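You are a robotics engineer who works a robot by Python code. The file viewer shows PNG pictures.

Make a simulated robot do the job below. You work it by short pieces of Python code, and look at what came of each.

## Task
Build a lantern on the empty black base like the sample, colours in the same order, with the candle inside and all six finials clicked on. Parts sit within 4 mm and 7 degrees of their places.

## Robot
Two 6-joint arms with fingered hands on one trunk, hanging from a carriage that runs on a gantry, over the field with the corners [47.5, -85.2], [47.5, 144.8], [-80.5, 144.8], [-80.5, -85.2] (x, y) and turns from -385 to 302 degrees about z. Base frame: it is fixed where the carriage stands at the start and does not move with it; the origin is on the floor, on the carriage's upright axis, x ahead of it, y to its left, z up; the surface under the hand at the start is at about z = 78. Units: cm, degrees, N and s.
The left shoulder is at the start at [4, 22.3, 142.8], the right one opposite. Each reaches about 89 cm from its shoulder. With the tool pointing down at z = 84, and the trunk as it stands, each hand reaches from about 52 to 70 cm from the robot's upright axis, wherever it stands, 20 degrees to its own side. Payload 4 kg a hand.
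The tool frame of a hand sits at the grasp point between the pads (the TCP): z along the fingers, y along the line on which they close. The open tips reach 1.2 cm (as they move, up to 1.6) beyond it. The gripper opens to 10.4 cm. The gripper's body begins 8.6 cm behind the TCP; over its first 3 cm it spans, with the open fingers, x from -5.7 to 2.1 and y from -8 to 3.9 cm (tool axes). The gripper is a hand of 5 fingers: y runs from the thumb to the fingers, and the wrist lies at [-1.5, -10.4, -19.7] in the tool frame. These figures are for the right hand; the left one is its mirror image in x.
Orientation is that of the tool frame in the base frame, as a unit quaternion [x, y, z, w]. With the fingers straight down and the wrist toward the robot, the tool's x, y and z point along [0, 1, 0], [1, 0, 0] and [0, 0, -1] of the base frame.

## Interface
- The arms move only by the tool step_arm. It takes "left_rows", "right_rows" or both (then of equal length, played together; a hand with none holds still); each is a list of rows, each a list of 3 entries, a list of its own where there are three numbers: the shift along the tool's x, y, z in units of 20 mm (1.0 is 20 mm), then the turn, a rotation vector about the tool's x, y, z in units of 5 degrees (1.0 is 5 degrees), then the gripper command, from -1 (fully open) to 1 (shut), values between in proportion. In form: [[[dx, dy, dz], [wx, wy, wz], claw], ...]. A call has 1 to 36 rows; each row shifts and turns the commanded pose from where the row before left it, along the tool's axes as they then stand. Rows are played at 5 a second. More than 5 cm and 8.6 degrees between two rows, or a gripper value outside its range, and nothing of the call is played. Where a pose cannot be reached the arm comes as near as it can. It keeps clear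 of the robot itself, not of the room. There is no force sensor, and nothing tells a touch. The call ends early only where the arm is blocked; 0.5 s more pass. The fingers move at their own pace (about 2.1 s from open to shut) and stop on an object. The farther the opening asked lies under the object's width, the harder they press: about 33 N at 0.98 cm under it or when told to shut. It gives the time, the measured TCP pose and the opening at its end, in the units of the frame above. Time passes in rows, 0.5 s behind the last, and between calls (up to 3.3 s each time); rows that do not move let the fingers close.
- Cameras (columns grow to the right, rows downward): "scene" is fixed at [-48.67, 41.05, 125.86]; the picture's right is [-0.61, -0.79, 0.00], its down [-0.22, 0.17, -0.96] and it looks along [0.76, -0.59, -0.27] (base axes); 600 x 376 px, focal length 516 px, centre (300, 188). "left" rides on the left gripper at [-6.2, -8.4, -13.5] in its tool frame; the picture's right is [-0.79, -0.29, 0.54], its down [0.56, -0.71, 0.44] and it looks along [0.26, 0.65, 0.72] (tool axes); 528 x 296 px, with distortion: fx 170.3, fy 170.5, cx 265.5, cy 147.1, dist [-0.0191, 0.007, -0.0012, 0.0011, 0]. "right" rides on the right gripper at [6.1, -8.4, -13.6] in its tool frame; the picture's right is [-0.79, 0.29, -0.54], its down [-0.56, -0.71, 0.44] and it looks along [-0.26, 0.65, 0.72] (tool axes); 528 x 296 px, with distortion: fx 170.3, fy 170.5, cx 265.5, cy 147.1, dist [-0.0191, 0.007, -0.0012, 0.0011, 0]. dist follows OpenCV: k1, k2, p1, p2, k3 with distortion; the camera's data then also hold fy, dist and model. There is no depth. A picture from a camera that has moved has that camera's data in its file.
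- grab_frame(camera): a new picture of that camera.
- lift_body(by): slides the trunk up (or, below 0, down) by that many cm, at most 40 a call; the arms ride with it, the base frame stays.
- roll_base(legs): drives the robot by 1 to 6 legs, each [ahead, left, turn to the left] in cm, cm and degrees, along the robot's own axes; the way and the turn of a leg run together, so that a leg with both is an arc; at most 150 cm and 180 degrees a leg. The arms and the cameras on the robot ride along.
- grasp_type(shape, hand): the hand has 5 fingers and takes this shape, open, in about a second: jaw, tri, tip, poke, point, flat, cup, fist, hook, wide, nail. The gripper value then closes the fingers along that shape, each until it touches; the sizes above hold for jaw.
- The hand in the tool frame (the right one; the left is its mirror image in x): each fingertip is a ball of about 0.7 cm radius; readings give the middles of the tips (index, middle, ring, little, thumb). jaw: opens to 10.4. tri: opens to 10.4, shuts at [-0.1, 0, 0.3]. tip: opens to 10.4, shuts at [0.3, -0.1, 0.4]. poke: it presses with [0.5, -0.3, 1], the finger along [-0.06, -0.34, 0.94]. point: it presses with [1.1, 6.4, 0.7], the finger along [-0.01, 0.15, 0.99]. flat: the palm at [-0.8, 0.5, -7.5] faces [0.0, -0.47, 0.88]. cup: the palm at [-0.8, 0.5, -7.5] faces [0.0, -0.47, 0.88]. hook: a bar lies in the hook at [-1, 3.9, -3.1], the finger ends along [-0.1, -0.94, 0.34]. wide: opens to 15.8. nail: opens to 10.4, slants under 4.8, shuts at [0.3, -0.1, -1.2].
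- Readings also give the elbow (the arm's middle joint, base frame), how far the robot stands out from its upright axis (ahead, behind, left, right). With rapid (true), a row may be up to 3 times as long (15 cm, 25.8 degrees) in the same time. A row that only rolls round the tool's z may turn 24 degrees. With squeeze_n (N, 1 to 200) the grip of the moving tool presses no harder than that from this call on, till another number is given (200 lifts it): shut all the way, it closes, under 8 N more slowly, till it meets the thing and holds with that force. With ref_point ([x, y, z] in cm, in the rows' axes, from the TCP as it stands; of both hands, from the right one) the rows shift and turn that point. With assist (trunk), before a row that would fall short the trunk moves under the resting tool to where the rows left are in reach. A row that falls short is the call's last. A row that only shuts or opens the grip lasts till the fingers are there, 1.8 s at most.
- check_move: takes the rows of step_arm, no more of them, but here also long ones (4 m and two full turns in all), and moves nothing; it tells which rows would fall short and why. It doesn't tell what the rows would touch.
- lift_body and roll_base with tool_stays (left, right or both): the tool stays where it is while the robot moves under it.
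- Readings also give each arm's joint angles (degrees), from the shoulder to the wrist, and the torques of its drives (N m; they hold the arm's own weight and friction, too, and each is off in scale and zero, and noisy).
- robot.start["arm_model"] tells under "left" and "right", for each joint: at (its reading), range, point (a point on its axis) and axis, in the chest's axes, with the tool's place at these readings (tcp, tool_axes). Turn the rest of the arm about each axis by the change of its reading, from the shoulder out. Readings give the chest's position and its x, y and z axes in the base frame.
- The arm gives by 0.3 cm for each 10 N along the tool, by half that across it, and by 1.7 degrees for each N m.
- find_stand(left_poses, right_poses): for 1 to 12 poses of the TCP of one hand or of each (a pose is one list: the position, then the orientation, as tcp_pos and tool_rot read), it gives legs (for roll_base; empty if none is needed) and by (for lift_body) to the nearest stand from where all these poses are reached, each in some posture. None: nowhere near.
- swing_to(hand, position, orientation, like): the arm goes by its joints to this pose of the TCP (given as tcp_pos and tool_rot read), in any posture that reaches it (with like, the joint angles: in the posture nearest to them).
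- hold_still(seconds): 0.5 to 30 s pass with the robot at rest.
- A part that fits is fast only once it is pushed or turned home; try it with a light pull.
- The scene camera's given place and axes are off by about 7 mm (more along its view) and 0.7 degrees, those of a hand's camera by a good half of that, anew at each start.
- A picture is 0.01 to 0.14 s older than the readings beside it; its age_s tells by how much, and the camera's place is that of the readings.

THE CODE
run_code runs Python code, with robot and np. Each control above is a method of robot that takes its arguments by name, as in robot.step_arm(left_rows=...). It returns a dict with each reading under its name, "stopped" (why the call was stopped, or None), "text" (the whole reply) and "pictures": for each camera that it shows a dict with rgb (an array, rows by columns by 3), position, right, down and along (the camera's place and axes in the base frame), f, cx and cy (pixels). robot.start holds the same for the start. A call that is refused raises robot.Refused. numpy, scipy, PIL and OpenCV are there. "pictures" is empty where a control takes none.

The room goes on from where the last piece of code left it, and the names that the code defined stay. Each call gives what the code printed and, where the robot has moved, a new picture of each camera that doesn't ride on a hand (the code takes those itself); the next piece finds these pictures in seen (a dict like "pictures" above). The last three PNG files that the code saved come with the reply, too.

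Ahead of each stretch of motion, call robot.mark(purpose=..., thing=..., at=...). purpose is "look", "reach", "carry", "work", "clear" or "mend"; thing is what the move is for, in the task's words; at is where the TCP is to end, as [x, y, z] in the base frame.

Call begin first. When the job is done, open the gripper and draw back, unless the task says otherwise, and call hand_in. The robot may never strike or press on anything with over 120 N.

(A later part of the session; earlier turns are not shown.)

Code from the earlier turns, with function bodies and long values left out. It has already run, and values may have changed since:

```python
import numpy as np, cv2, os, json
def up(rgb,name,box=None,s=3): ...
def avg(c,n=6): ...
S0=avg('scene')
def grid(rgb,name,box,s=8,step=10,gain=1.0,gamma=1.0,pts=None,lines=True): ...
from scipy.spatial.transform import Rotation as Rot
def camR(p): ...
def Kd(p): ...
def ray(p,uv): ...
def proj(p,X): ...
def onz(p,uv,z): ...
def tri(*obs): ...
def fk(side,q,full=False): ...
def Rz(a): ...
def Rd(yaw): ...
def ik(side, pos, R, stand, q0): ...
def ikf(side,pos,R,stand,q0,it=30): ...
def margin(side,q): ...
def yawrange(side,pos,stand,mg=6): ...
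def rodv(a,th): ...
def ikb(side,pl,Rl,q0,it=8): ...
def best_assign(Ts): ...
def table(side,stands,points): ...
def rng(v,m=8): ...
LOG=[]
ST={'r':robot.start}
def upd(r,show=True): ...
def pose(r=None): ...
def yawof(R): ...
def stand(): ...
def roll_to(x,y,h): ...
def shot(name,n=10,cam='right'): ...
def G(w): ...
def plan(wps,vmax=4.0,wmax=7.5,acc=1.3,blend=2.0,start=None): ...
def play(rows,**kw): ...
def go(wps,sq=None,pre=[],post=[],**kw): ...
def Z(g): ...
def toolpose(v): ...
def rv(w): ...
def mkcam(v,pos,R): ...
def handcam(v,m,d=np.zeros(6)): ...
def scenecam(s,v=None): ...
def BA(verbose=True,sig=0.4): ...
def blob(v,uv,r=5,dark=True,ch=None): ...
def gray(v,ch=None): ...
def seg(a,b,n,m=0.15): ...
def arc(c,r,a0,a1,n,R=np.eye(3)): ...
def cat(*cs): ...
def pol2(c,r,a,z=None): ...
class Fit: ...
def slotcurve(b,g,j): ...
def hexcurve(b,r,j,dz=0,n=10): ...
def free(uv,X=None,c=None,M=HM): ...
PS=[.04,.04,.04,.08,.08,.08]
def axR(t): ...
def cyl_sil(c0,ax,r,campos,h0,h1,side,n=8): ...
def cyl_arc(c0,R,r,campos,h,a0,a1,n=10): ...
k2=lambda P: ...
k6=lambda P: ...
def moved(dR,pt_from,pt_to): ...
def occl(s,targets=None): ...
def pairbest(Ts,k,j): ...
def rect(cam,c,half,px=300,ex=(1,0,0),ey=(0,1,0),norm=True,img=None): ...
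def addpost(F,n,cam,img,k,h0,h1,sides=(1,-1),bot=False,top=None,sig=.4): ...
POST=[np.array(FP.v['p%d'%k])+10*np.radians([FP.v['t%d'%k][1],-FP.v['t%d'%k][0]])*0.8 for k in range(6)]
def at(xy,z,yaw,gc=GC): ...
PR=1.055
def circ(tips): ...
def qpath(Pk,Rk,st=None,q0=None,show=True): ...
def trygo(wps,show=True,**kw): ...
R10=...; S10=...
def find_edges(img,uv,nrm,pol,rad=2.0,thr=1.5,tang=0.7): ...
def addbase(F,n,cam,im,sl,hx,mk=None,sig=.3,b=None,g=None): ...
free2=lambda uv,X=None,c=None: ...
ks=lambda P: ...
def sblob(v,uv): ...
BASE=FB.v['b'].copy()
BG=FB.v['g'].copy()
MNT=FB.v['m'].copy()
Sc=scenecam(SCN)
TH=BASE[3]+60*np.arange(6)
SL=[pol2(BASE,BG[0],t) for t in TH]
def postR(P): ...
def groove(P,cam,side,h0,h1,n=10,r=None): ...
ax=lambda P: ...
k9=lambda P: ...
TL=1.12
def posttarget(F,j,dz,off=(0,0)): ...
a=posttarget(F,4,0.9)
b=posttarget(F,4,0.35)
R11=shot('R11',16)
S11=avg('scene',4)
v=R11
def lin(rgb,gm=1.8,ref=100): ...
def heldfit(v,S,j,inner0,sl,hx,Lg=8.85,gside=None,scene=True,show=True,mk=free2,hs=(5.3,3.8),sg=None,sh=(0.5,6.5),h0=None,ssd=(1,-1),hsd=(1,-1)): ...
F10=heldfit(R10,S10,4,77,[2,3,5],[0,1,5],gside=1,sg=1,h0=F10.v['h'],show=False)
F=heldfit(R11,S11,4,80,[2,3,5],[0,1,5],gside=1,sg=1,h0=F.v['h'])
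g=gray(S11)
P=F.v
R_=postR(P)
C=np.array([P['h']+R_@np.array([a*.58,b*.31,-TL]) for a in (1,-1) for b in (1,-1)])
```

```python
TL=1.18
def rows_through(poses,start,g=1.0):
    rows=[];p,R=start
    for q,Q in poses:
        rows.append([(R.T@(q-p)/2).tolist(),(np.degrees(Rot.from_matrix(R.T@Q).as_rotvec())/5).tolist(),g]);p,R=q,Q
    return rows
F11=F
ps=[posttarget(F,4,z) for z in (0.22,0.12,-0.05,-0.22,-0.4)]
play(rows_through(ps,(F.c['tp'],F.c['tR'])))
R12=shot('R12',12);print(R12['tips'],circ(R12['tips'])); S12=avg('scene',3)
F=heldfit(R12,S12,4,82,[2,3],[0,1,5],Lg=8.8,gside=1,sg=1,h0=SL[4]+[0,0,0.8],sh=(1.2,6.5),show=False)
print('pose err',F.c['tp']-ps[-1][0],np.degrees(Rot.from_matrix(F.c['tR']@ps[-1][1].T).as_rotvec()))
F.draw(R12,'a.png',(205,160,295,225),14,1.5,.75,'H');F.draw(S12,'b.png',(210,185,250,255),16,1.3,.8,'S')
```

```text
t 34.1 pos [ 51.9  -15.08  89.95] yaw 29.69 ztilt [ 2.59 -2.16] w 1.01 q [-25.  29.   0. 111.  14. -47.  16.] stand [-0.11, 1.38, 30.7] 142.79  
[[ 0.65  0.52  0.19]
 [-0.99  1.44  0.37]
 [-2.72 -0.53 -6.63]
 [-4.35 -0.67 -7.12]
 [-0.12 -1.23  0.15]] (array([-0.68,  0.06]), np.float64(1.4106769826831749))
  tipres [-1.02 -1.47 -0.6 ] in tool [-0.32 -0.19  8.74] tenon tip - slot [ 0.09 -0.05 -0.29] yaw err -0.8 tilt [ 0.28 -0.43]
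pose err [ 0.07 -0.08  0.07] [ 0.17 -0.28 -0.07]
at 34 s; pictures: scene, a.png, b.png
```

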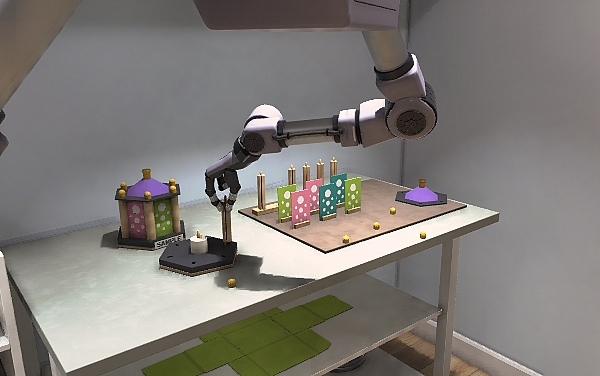

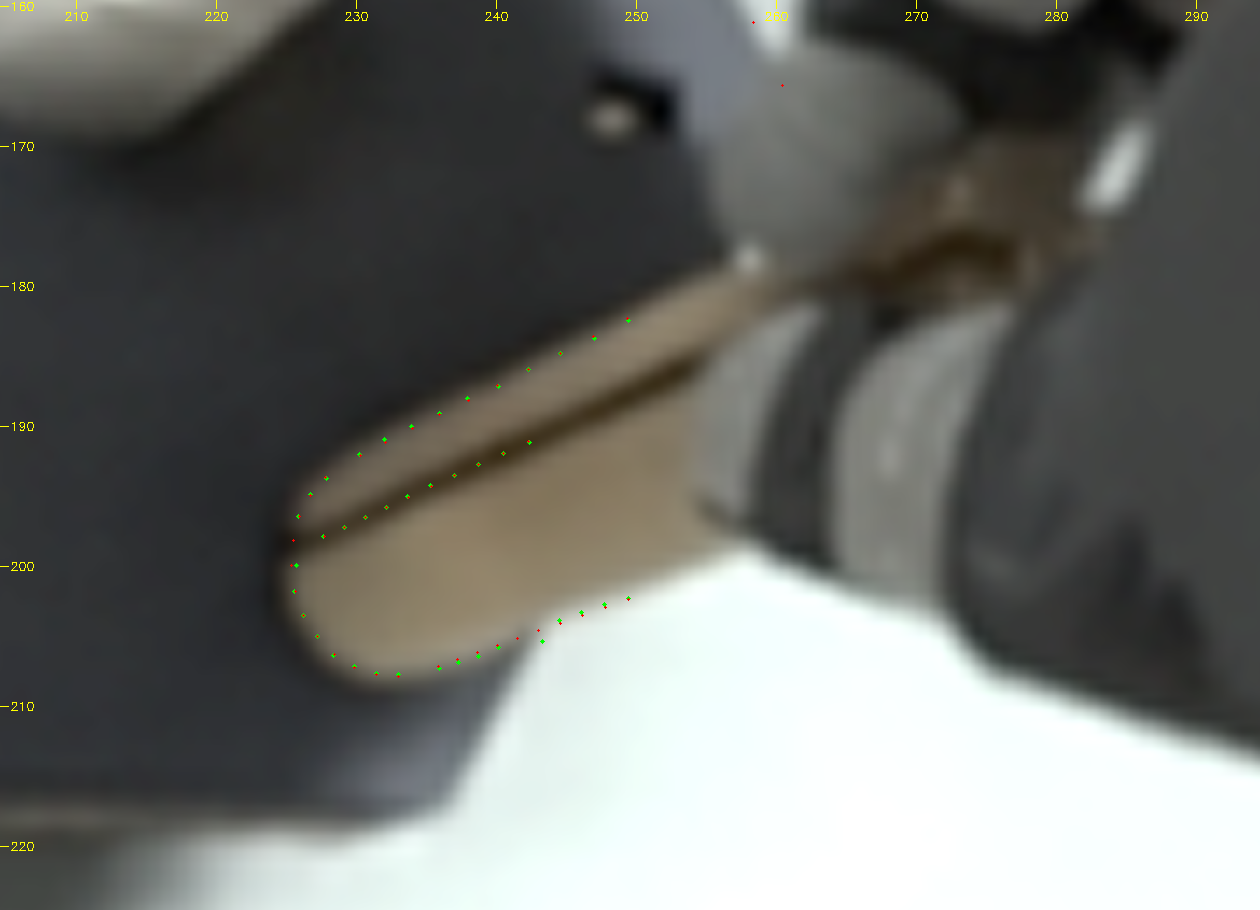

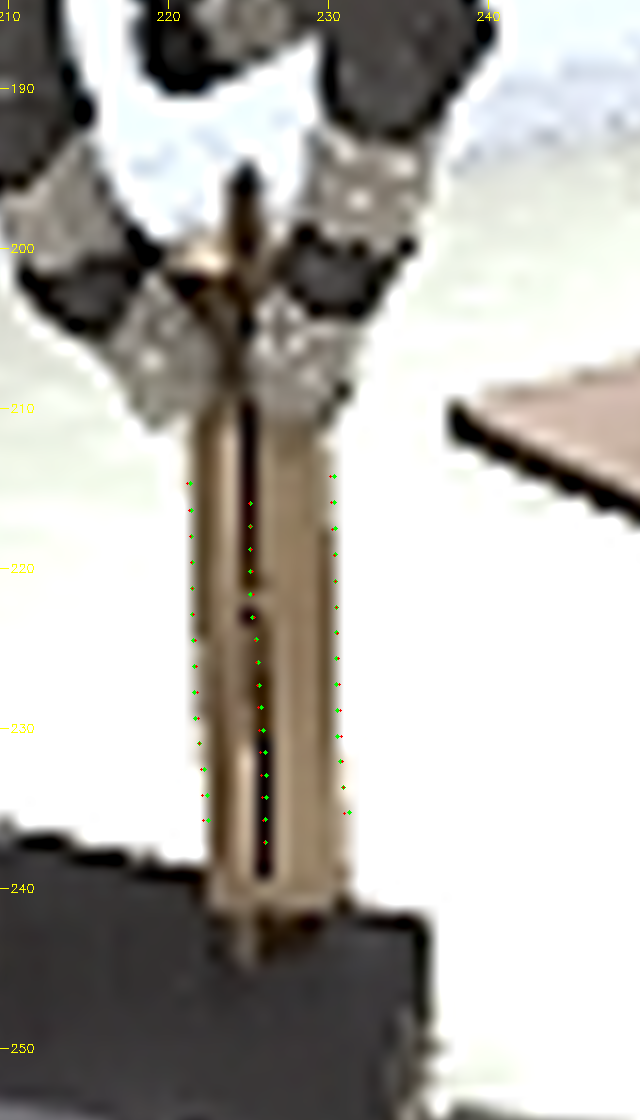

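```python
F12=F;p0,R0_=F.c['tp'],F.c['tR']
ps=[(p0+[-0.04*u,0.03*u,-z],R0_) for u,z in ((.5,.2),(1,.5),(1,.75),(1,.95),(1,1.05))]
robot.mark(purpose='work',thing='post',at=list(map(float,ps[-1][0])))
play(rows_through(ps,(p0,R0_)))
R13=shot('R13',12);print(R13['tips'],circ(R13['tips']),ST['r']['right_joint torques'],LOG[-2]['right_joint torques']); S13=avg('scene',3)
F=heldfit(R13,S13,4,82,[2,3],[0,1,5],Lg=8.75,gside=1,sg=1,h0=SL[4]+[0,0,0.0],sh=(1.8,6.5),show=False)
print('pose err',F.c['tp']-ps[-1][0],np.degrees(Rot.from_matrix(F.c['tR']@ps[-1][1].T).as_rotvec()))
F.draw(R13,'a.png',(205,160,295,225),14,1.5,.75,'H');F.draw(S13,'b.png',(210,185,250,255),16,1.3,.8,'S')
```

```text
t 35.5 pos [ 51.86 -14.86  88.99] yaw 29.69 ztilt [ 2.74 -2.12] w 0.95 q [-24.  28.   0. 109.  13. -46.  14.] stand [-0.11, 1.38, 30.7] 142.8  
[[ 0.68  0.42  0.29]
 [-0.94  1.39  0.46]
 [-2.72 -0.53 -6.63]
 [-4.35 -0.67 -7.12]
 [-0.04 -1.24  0.22]] (array([-0.66,  0.02]), np.float64(1.4017414091827711)) [1.14, 9.35, 0.49, 6.46, -0.61, 0.52, -0.01] [2.02, 10.63, 0.65, 8.09, -0.79, 1.17, 0.02]
  tipres [-0.79 -1.53 -0.29] in tool [-0.46 -0.21  8.72] tenon tip - slot [ 0.14 -0.06 -1.16] yaw err -3.0 tilt [-0.74 -1.3 ]
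pose err [0.01 0.12 0.15] [-0.06 -0.06  0.06]
at 36 s; pictures: scene, a.png, b.png
```

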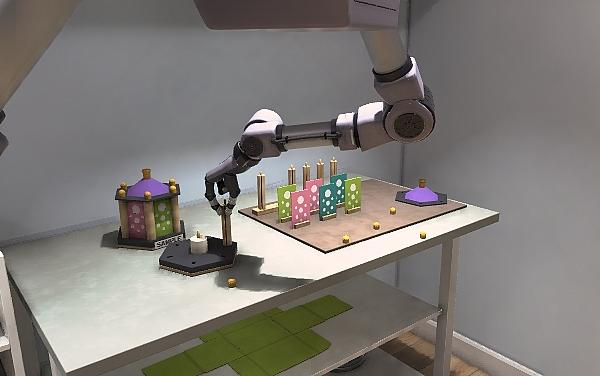

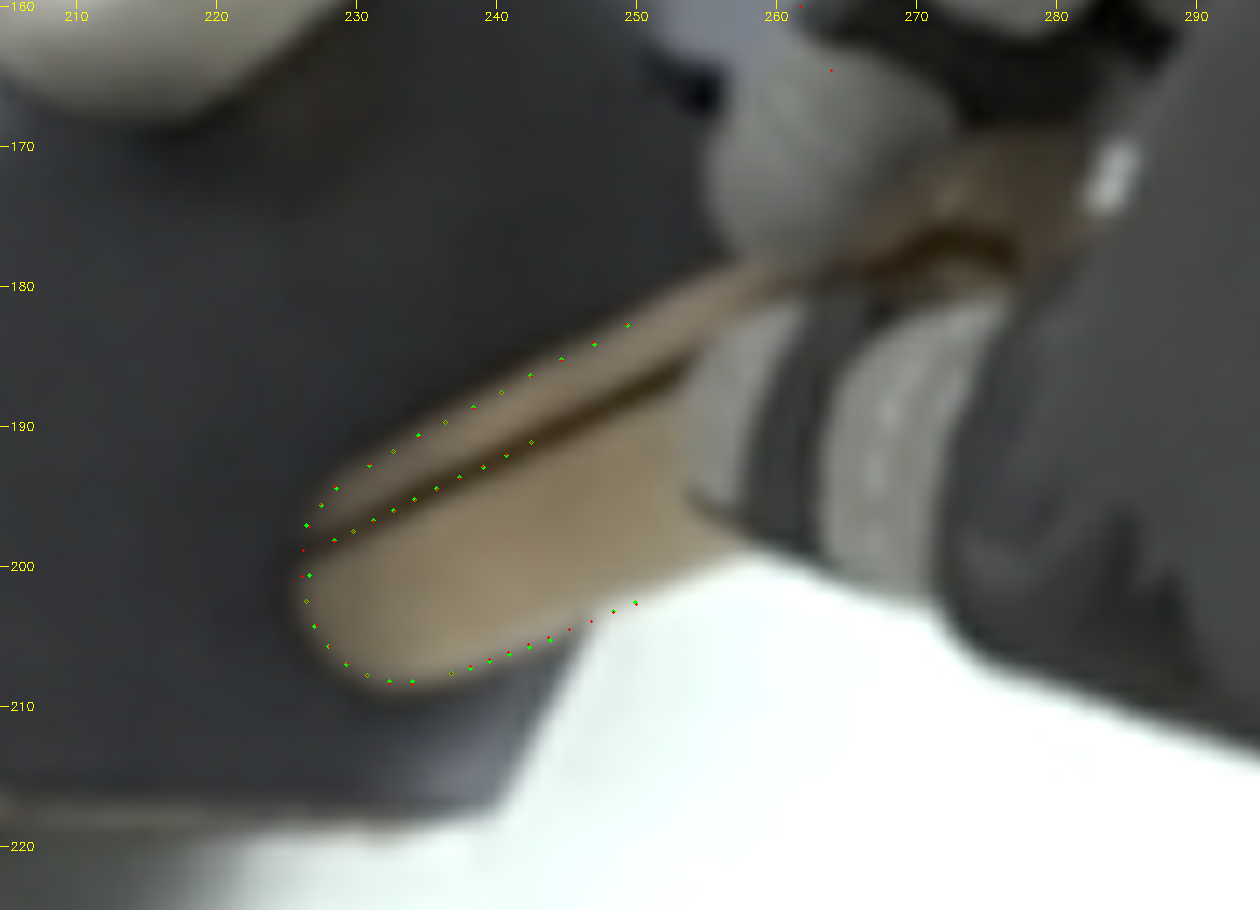

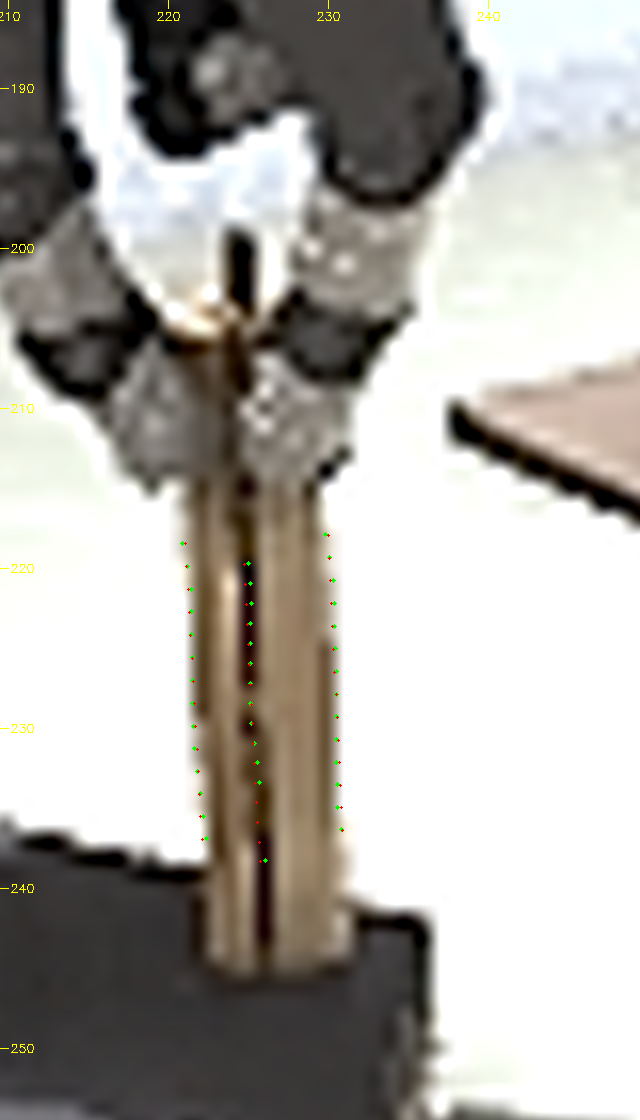

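```python
p,R=F.c['tp'],F.c['tR']
robot.mark(purpose='clear',thing='post',at=[float(p[0]),float(p[1]),94])
GC=np.array([-0.03,0.02,0])
def release(p,R,w=3.6,back=0.12):
    return play([[(R.T@np.array([0,0,back])/2).tolist(),[0,0,0],G(w)],Z(G(w)),Z(G(w))])
release(p,R); p=p+[0,0,.12]
print(ST['r']['right_fingertips'])
robot.mark(purpose='reach',thing='post',at=[69.6,-37.3,89.2])
a=at(POST[0],94.5,37.5,GC);b=at(POST[0],93.2,37.5,GC)
if trygo([(p+[0,0,5.2],R,G(3.6),2.0),((61,-25,94.8),Rd(33),G(3.8)),(*a,G(3.8)),(*b,G(3.8),1.5)],blend=2,start=(p,R)):
    R14=shot('R14',12); S14=avg('scene',3); up(R14['rgb'],'a.png',None,3); grid(S14['rgb'],'b.png',(150,170,290,280),9)
```

```text
t 36.6 pos [ 51.78 -14.93  88.87] yaw 29.59 ztilt [ 2.58 -2.17] w 2.57 q [-25.  28.   0. 109.  13. -46.  14.] stand [-0.11, 1.38, 30.7] 142.79  
[[0.67, 1.77, 0.35], [-1.02, 2.34, 0.32], [-2.72, -0.58, -6.26], [-4.26, -0.75, -6.82], [0.02, -2.07, 0.28]]
 min margin 21 at row 9, max joint step 16
t 39.9 pos [ 69.43 -37.35  92.99] yaw 37.43 ztilt [-0.15 -0.05] w 3.56 q [  3.  57.   0.  58.  87. -48. -48.] stand [-0.11, 1.38, 30.7] 142.79  
   rows 14 err [-0.14 -0.02 -0.21] [-0.05  0.15 -0.07]
at 40 s; pictures: scene, a.png, b.png
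```

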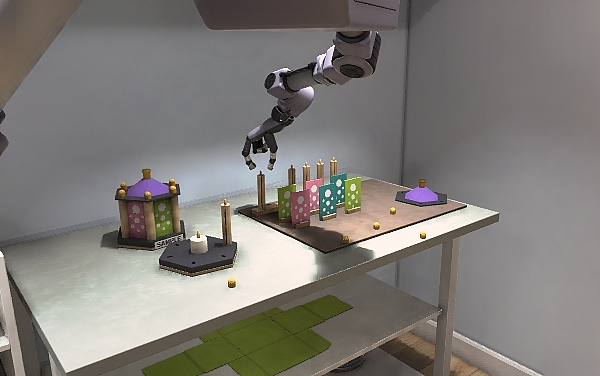

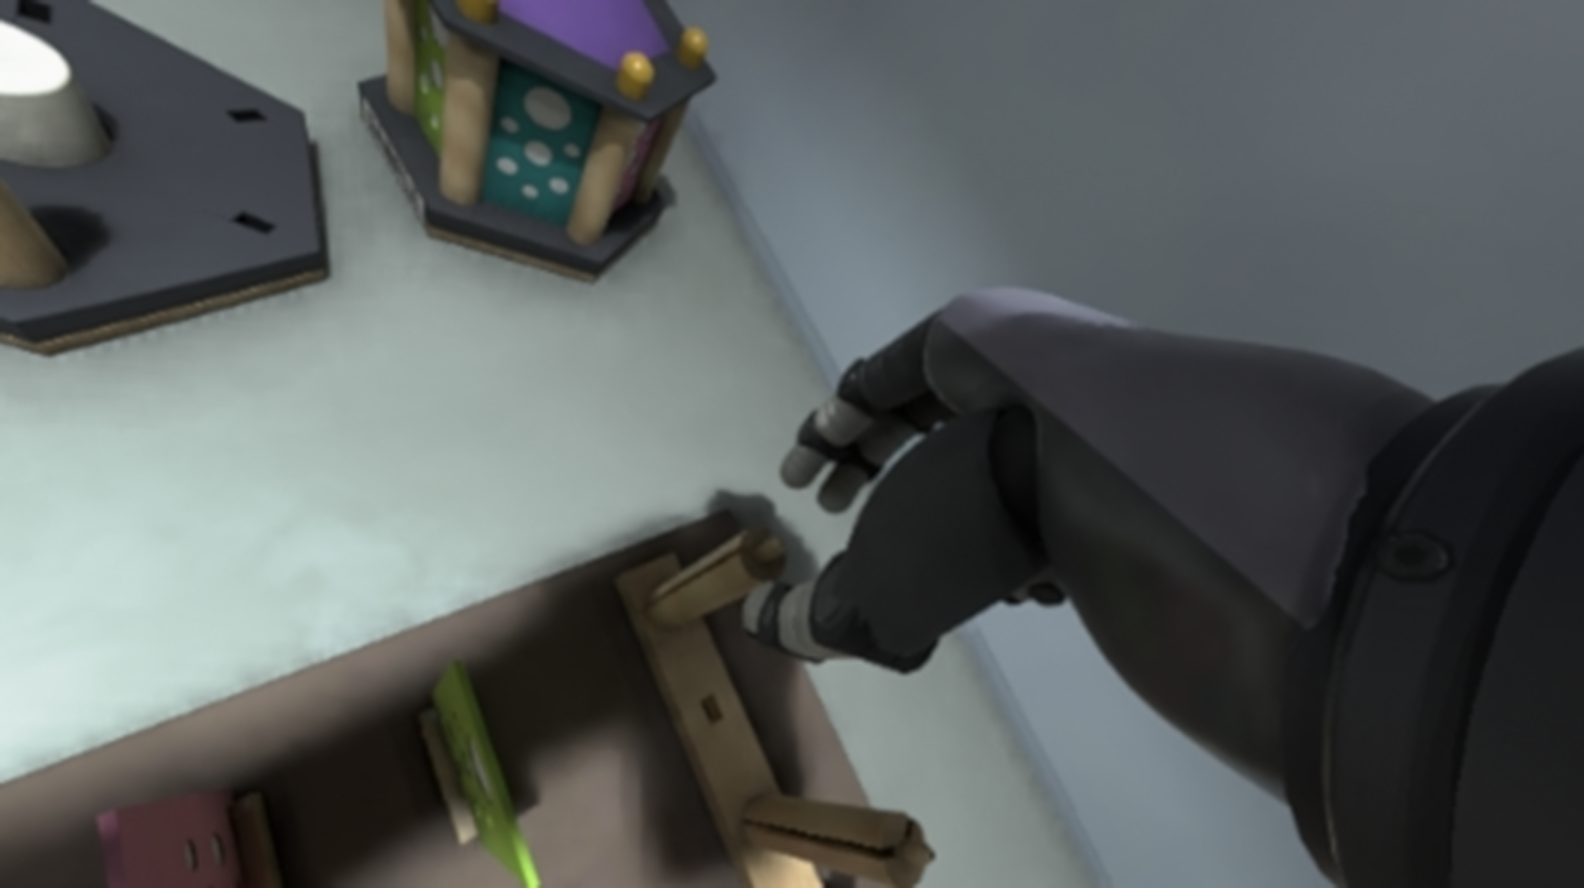

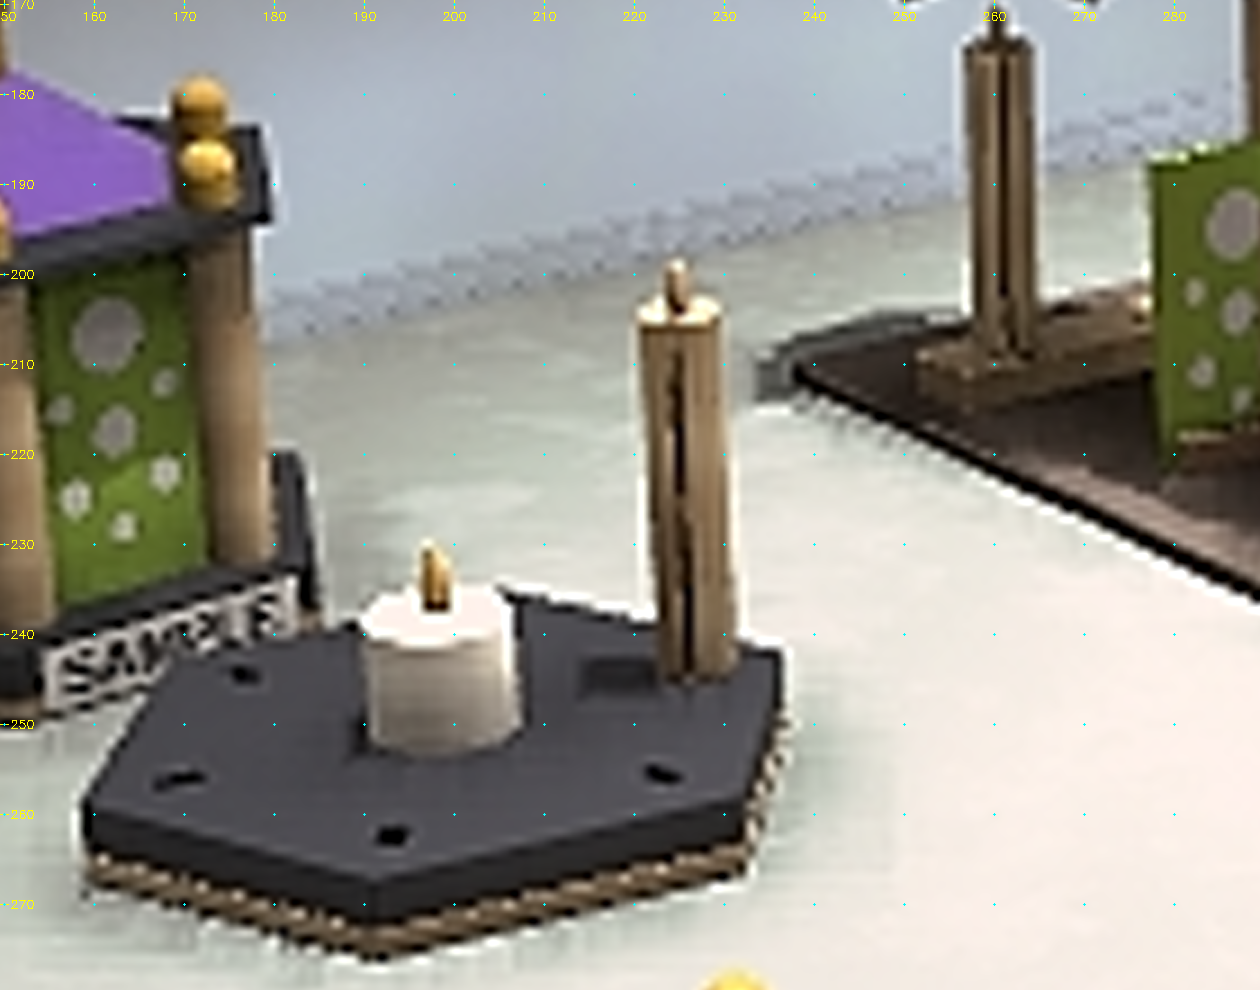

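```python
ZR=80.2;ZT=90.27
def rackfit(v,k,hs=(8.5,7.5),top=(-130,60),draw=True,inner=90):
    v['T0']=toolpose(v);c=handcam(v,MNT);kk=lambda P:c;L=lin(v['rgb'],1.5);cp=c['position']
    F=Fit({'p':(POST[k],.15),'z':(ZT,.04),'t':((0,0),.12),'r':(1.06,.03)})
    h=lambda P:np.r_[P['p'],P['z'][0]];ax=lambda P:axR(P['t'])[:,2]
    F.edge('s-',kk,lambda P:cyl_sil(h(P),ax(P),P['r'][0],cp,-7,hs[0]-10,-1,10),L,thr=.7)
    F.edge('s+',kk,lambda P:cyl_sil(h(P),ax(P),P['r'][0],cp,-7,hs[1]-10,1,10),L,thr=.7)
    F.edge('top',kk,lambda P:cyl_arc(h(P),axR(P['t']),P['r'][0],cp,0,*top,14),L,thr=.5,sig=.4)
    F.edge('far',kk,lambda P:cyl_arc(h(P),axR(P['t']),P['r'][0],cp,0,95,140,4),L,thr=.7,sig=.4)
    F.run((2,1.2,1.0));F.c=c;print('  vs map',F.v['p']-POST[k])
    if draw: F.draw(v,'a.png',(195,150,295,225),12,1.8,.75)
    return F
F=rackfit(R14,0)
```

```text
p [ 69.655 -37.256] +- [0.03 0.01]
  z [90.276] +- [0.04]
  t [-0.03   0.031] +- [0.1  0.12]
  r [1.088] +- [0.01]
  s- n10 -0.08/0.06; s+ n10 -0.13/0.11; top n13 0.12/0.39; far n4 0.34/0.07
  vs map [0.05 0.09]
at 40 s; pictures: a.png
```

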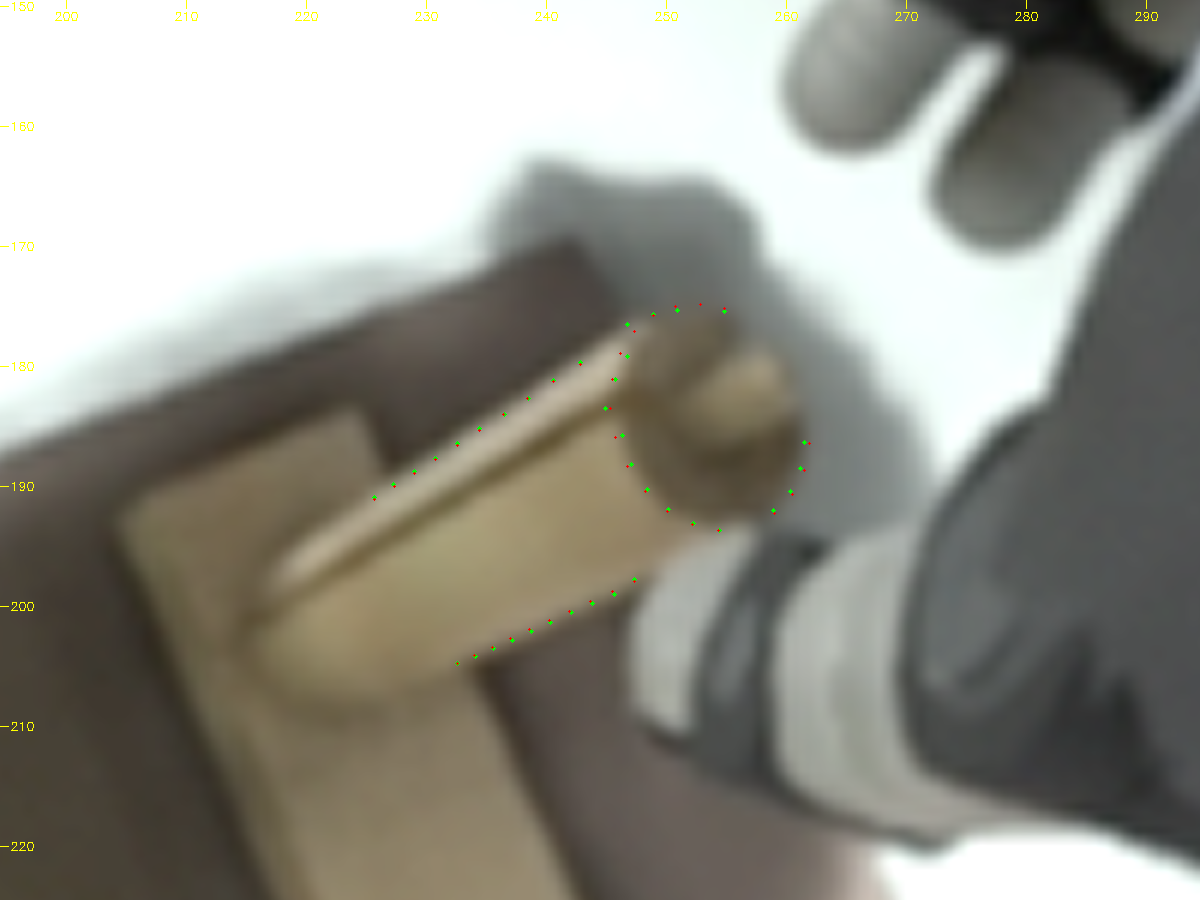

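```python
xy=F.v['p'];a=at(xy,91.5,37.5,GC);b=at(xy,89.15,37.5,GC)
go([(*a,G(3.6)),(*b,G(3.2))],vmax=1.5,acc=0.8,blend=.5,start=(F.c['tp'],F.c['tR']),post=[Z(1.0)],sq=7)
R15=shot('R15',12);print(R15['tips'],circ(R15['tips']));c=handcam(R15,MNT);print(c['tp'],c['tR'].T@(np.r_[xy,ZR]-c['tp']))
grid(R15['rgb'],'a.png',(205,140,305,225),12,gain=1.5,gamma=0.75)
```

```text
t 42.6 pos [ 69.72 -37.2   89.18] yaw 37.43 ztilt [-0.15 -0.05] w 1.37 q [ 13.  51.   0.  44.  85. -50. -58.] stand [-0.11, 1.38, 30.7] 142.79  
   rows 5 err [0.1  0.04 0.03] [-0.05  0.15 -0.07]
[[ 0.64  1.53  0.35]
 [-0.98  1.36  0.38]
 [-2.54 -0.67 -5.79]
 [-4.14 -0.95 -6.36]
 [-0.02 -1.5   0.25]] (array([-0.03,  0.09]), np.float64(1.5885673623650727))
[ 69.65 -37.2   89.18] [-0.05 -0.    8.98]
at 43 s; pictures: scene, a.png
```

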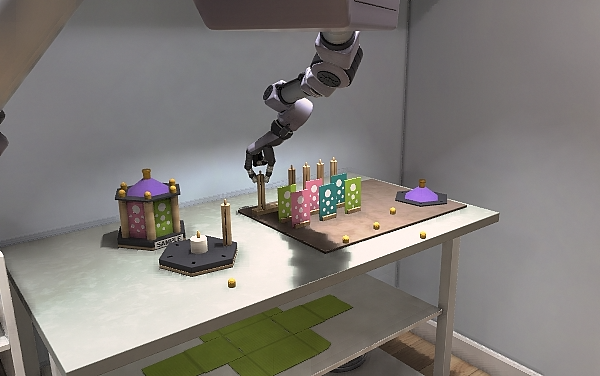

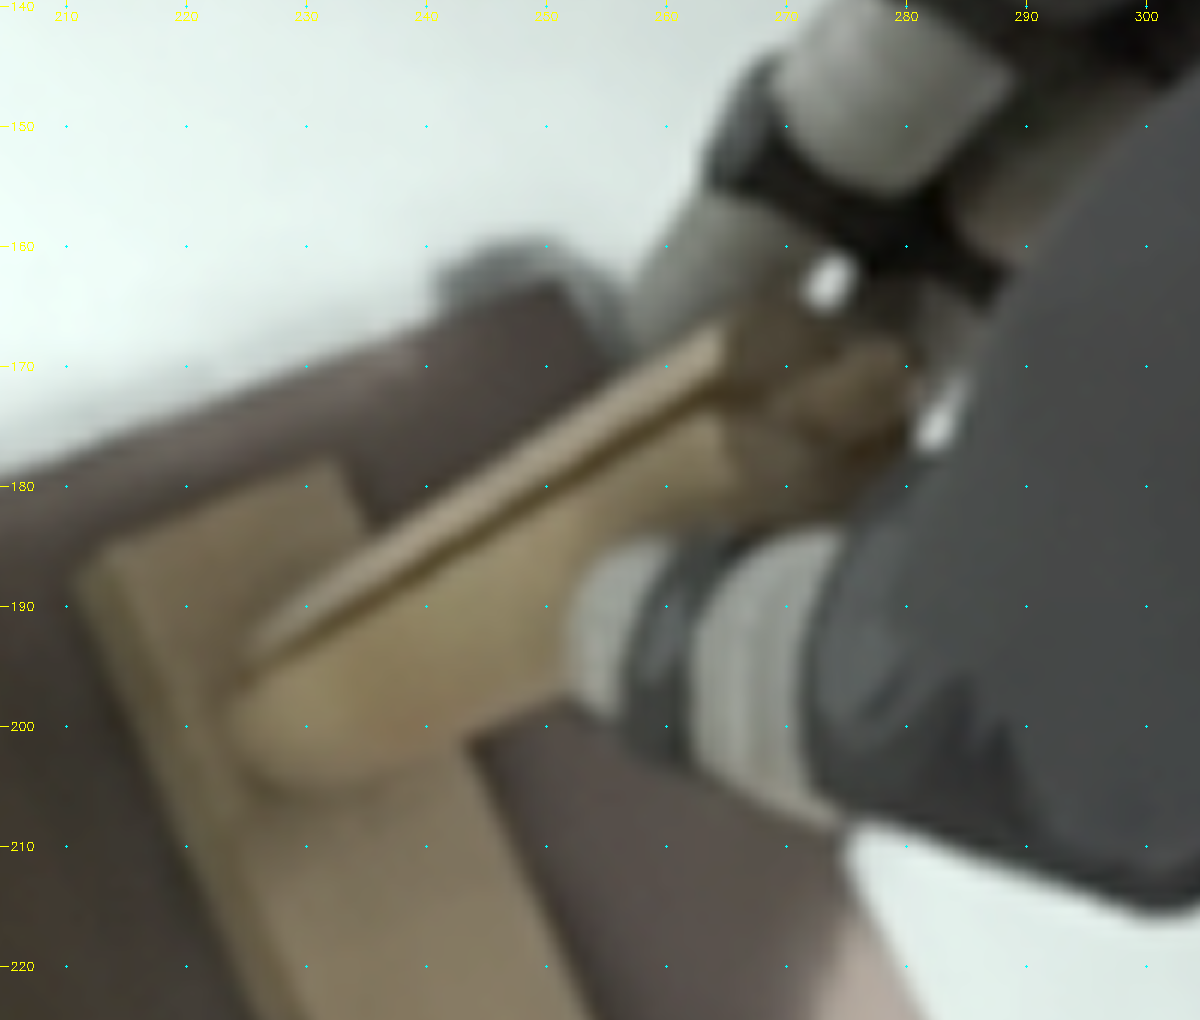

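```python
p,R=c['tp'],c['tR'];j=3;yw=yawof(R)+(TH[j]+180-89.7+180)%360-180;print(yw)
GH=np.array([-.05,.03,0])
a=at(SL[j],93.5,yw,GH);b=at(SL[j],91.2,yw,GH)
robot.mark(purpose='carry',thing='post',at=[float(b[0][0]),float(b[0][1]),89.3])
wps=[(p+[0,0,3.3],R,1.0,1.0),((66,-32,93.8),Rd(30),1.0,2.5),((49,-22.5,94),Rd(-12),1.0,3.5),((45.8,-15,94),Rd(yw+2),1.0,3),(*a,1.0,2.5),(*b,1.0,1.5)]
if trygo(wps,blend=1.6,start=(p,R),show='all'):
    R16=shot('R16',14);print(R16['tips'],circ(R16['tips'])); S16=avg('scene',4)
    grid(R16['rgb'],'a.png',(120,60,340,250),7,gain=1.6,gamma=0.75); grid(S16['rgb'],'b.png',(185,170,270,270),12,gain=1.1,gamma=0.8)
```

```text
-29.98025052254232
[[ 70 -37  89  37  11  52  47  85 -49 -56  32]
 [ 70 -37  90  37   9  52  49  85 -49 -55  33]
 [ 70 -37  91  37   7  54  52  85 -48 -52  31]
 [ 70 -37  92  37   5  55  56  86 -48 -49  30]
 [ 69 -37  92  37   2  56  59  86 -46 -46  29]
 [ 69 -36  93  35  -4  58  68  83 -42 -36  27]
 [ 67 -34  93  32 -12  60  77  76 -36 -21  25]
 [ 66 -32  94  29 -18  61  85  66 -32  -6  24]
 [ 63 -31  94  24 -26  62  92  49 -29  18  21]
 [ 61 -29  94  17 -32  61  98  31 -30  41  22]
 [ 58 -28  94  11 -36  59 103  17 -34  57  26]
 [ 56 -26  94   5 -38  56 109   9 -42  67  28]
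 [ 53 -25  94  -1 -38  50 113   3 -50  71  28]
 [ 51 -23  94  -8 -36  42 117  -3 -59  71  27]
 [ 49 -22  94 -13 -34  32 120  -8 -66  70  24]
 [ 48 -19  94 -19 -29  21 121 -15 -72  65  23]
 [ 47 -17  94 -24 -25  11 120 -23 -77  63  24]
 [ 46 -14  94 -28 -22   3 118 -29 -78  62  26]
 [ 46 -12  94 -29 -18  -1 116 -33 -78  61  22]
 [ 47 -11  93 -30 -17  -3 113 -35 -77  62  20]
 [ 47 -11  92 -30 -17  -3 111 -35 -75  63  20]
 [ 47 -11  91 -30 -18  -3 110 -35 -75  64  20]] min margin 20 at row 20, max joint step 23
t 47.2 pos [ 46.89 -11.35  91.19] yaw -29.74 ztilt [0.2  0.12] w 1.11 q [-18.  -2.   0. 110. -34. -74.  64.] stand [-0.11, 1.38, 30.7] 142.79  
   rows 21 err [ 0.26 -0.05 -0.01] [ 0.11 -0.2   0.24]
[[ 0.67  1.4   0.53]
 [-0.97  1.26  0.36]
 [-2.71 -0.47 -6.57]
 [-4.32 -0.73 -7.16]
 [-0.02 -1.5   0.25]] (array([-0.04,  0.04]), np.float64(1.5368747896520316))
at 47 s; pictures: scene, a.png, b.png
```

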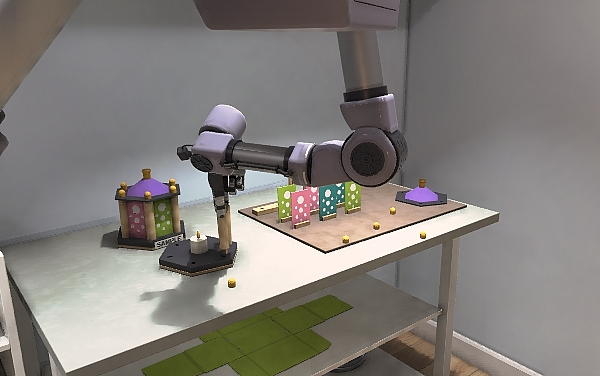

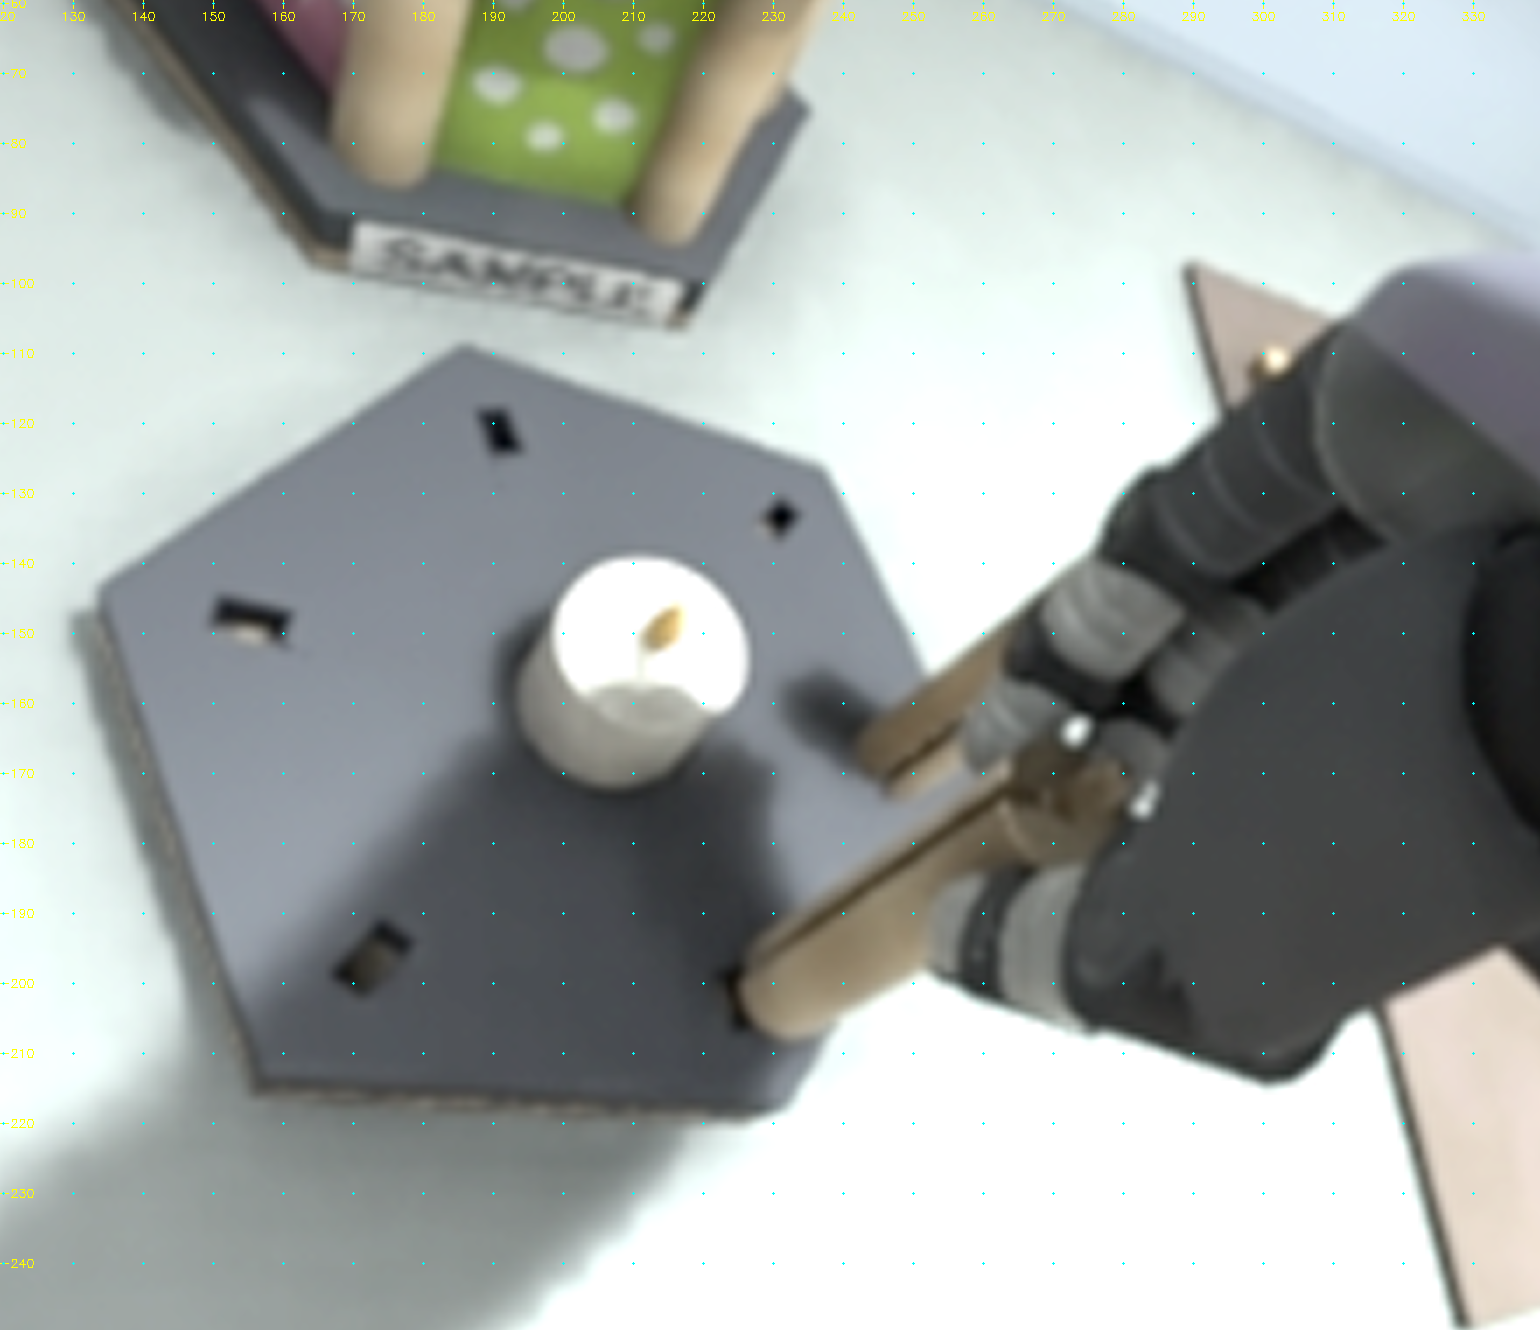

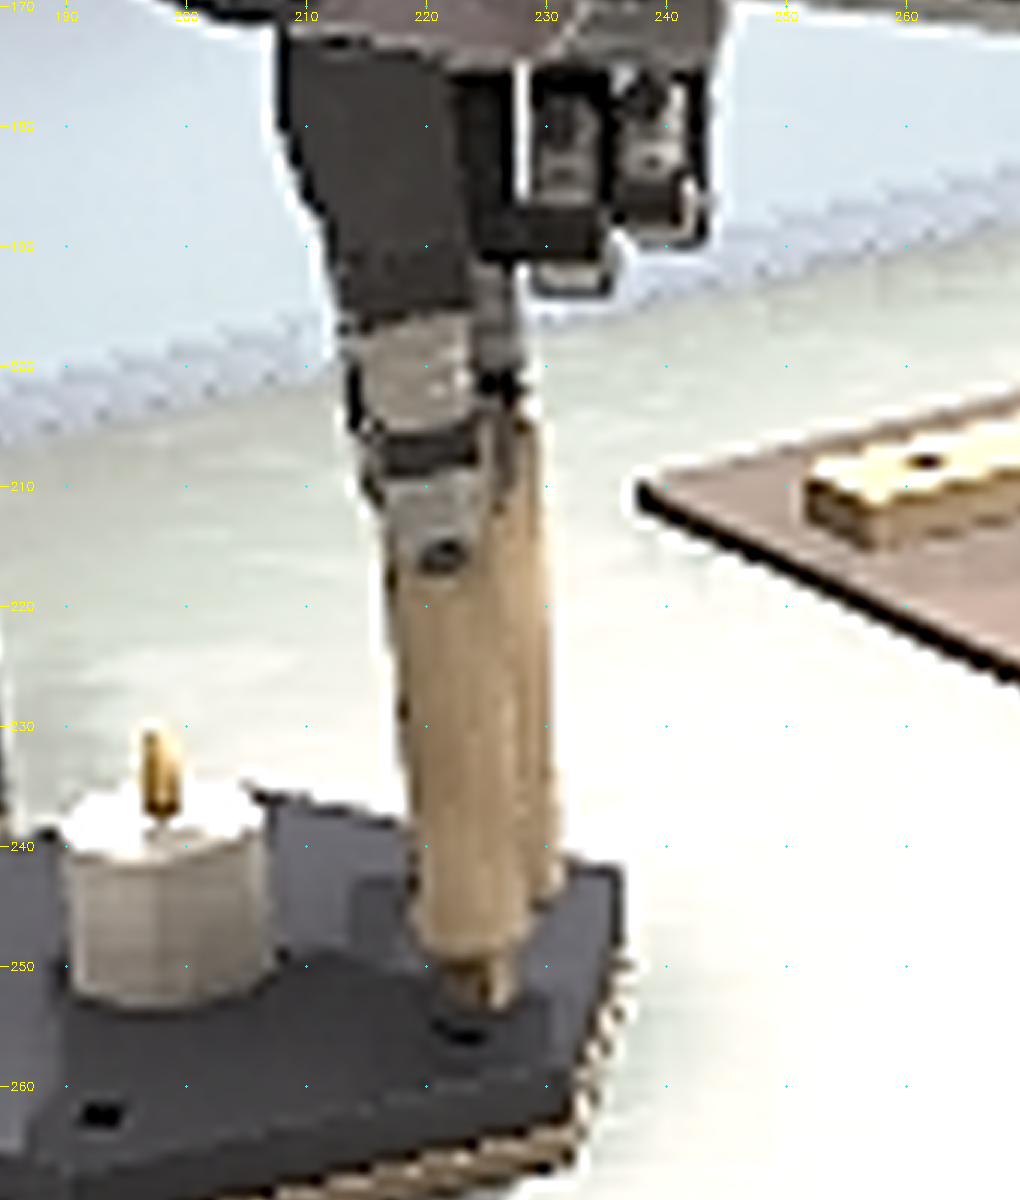

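```python
def heldfit(v,S,j,inner0,sl,hx,Lg=8.9,gside=None,scene=True,show=True,mk=free2,hs=(5.3,3.8),sg=None,sh=(0.5,6.5),h0=None,ssd=(1,-1),hsd=(1,-1),sbot=False,more=None):
    v['T0']=toolpose(v);c0=handcam(v,MNT);cc,rr=circ(v['tips'])
    h=c0['tp']+c0['tR']@np.r_[cc*.6,Lg] if h0 is None else h0
    F=Fit({'d':(np.zeros(6),PS),'h':(h,2),'t':((0,0),4),'y':(inner0,20),'r':(1.075,.02),'rs':(1.045,.012)})
    cam=lambda P:handcam(v,MNT,P['d']);im=gray(v);ks=lambda P:Sc;cp=c0['position'];L=lin(v['rgb'])
    addbase(F,'H',cam,im,sl,hx,mk,b=BASE,g=BG)
    ax=lambda P:axR(P['t'])[:,2]
    if -1 in hsd: F.edge('Hsil-',cam,lambda P:cyl_sil(P['h'],ax(P),P['r'][0],cp,.3,hs[0],-1,10),L,thr=1)
    if 1 in hsd: F.edge('Hsil+',cam,lambda P:cyl_sil(P['h'],ax(P),P['r'][0],cp,.3,hs[1],1,10),L,thr=1)
    F.edge('Hbot',cam,lambda P:cyl_arc(P['h'],axR(P['t']),P['r'][0],cp,0,-70,70,12),L,thr=1)
    def tipc(P):
        c=cam(P);o=c['tR'].T@(P['h']-c['tp']);a=c['tR'].T@ax(P);X=o+a*(0.3-o[2])/a[2]
        return np.r_[(X[:2]-cc-[0,-.06])/0.1,(o[2]-Lg)/0.1]
    F.extra(tipc)
    F.run((4,2,1.2) if h0 is None else (2,1.2),show=False)
    if scene:
        for sd in ssd: F.edge('Ssil%d'%sd,ks,lambda P,sd=sd:cyl_sil(P['h'],ax(P),P['rs'][0],Sc['position'],*sh,sd,14),S['rgb'],thr=4)
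        if sbot: F.edge('Sbot',ks,lambda P:cyl_arc(P['h'],axR(P['t']),1.06,Sc['position'],0,-55,55,7),lin(S['rgb'],1.5),thr=4,sig=.5)
    if gside: F.edge('Hgr',cam,lambda P:groove(P,None,gside,.6,4.5),im,'dark',thr=2,rad=2)
    if sg: F.edge('Sgr',ks,lambda P:groove(P,None,sg,*sh,n=16),gray(S),'dark',thr=2,sig=.5,rad=1.5)
    if more: more(F,cam,ks)
    F.run((1.3,1.0,1.0),show=show)
    P=F.v;c=cam(P);F.c=c
    print('  tipres',tipc(P),'in tool',c['tR'].T@(P['h']-c['tp']),'tenon tip - slot',P['h']-ax(P)*TL-SL[j],'yaw err %.1f'%((P['y'][0]-TH[j]-180+180)%360-180),'tilt',P['t'])
    return F
F=heldfit(R16,S16,3,22,[0,1],[0,4,5],Lg=8.95,gside=1,ssd=(-1,),sbot=True,hs=(6,3.8));F16=F
F.draw(R16,'a.png',(205,160,295,225),14,1.5,.75,'H');F.draw(S16,'b.png',(205,205,245,265),18,1.1,.9,'S')
def tenon_px(F):
    P=F.v;R_=postR(P);return proj(Sc,np.array([P['h']+R_@np.array([a*.58,b*.31,-TL]) for a in (1,-1) for b in (1,-1)])).round(2).tolist()
print(tenon_px(F));print(gray(S16)[246:259,217:231].round(0).astype(int))
```

```text
d [-0.049 -0.032  0.001 -0.047  0.07   0.017] +- [0.03 0.02 0.03 0.07 0.07 0.07]
  h [ 46.512 -11.728  82.307] +- [0.03 0.03 0.05]
  t [-1.839  1.916] +- [0.47 0.42]
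  y [19.425] +- [1.21]
  r [1.062] +- [0.01]
  rs [1.043] +- [0.01]
  Hs0 n12 0.21/0.14; Hs1 n8 0.08/0.07; Hh0 n10 -0.01/0.06; Hh4 n8 0.06/0.11; Hh5 n10 -0.03/0.05; Hsil- n4 0.03/0.27; Hsil+ n8 0.02/0.25; Hbot n12 0.02/0.24; Ssil-1 n14 0.03/0.36; Sbot n7 0.16/0.15; Hgr n10 0.00/0.06
  tipres [ 0.2   0.06 -0.91] in tool [-0.42 -0.13  8.86] tenon tip - slot [-0.16 -0.41  0.82] yaw err -2.9 tilt [-1.84  1.92]
[[221.9, 252.13], [223.7, 251.15], [225.83, 252.99], [227.62, 252.0]]
[[ 51  46  92 100  82  90  94 100 106 113 127 132  99  74]
 [ 49  52  61 100  85  88  95 103 105 117 131 140  91  73]
 [ 53  65  53  91  93  94 106 108 109 127 100  94  73  78]
 [ 51  62  62  50  62  69  78  69  68  84  90  71  80  77]
 [ 56  61  72  53  37  25  21  22  46 111  91  76  84  84]
 [ 36  33  38  40  31  40  30  42  44 112 103  71  85  84]
 [ 34  36  30  29  32  44  45  50  21 126 106  58  58  72]
 [ 35  36  31  29  36  33  41  47  35 125  56  32  40  43]
 [ 35  35  35  30  32  33  25  27  28  30  30  41  45  47]
 [ 36  36  36  32   9  21  31  30  32  39  38  43  48  47]
 [ 34  34  34  32  30  11   0   0  20  41  42  44  47  48]
 [ 36  36  35  30  34  36  38  32  40  39  41  44  47  49]
 [ 36  36  35  34  30  31  32  33  34  37  37  43  47  55]]
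at 47 s; pictures: a.png, b.png
```

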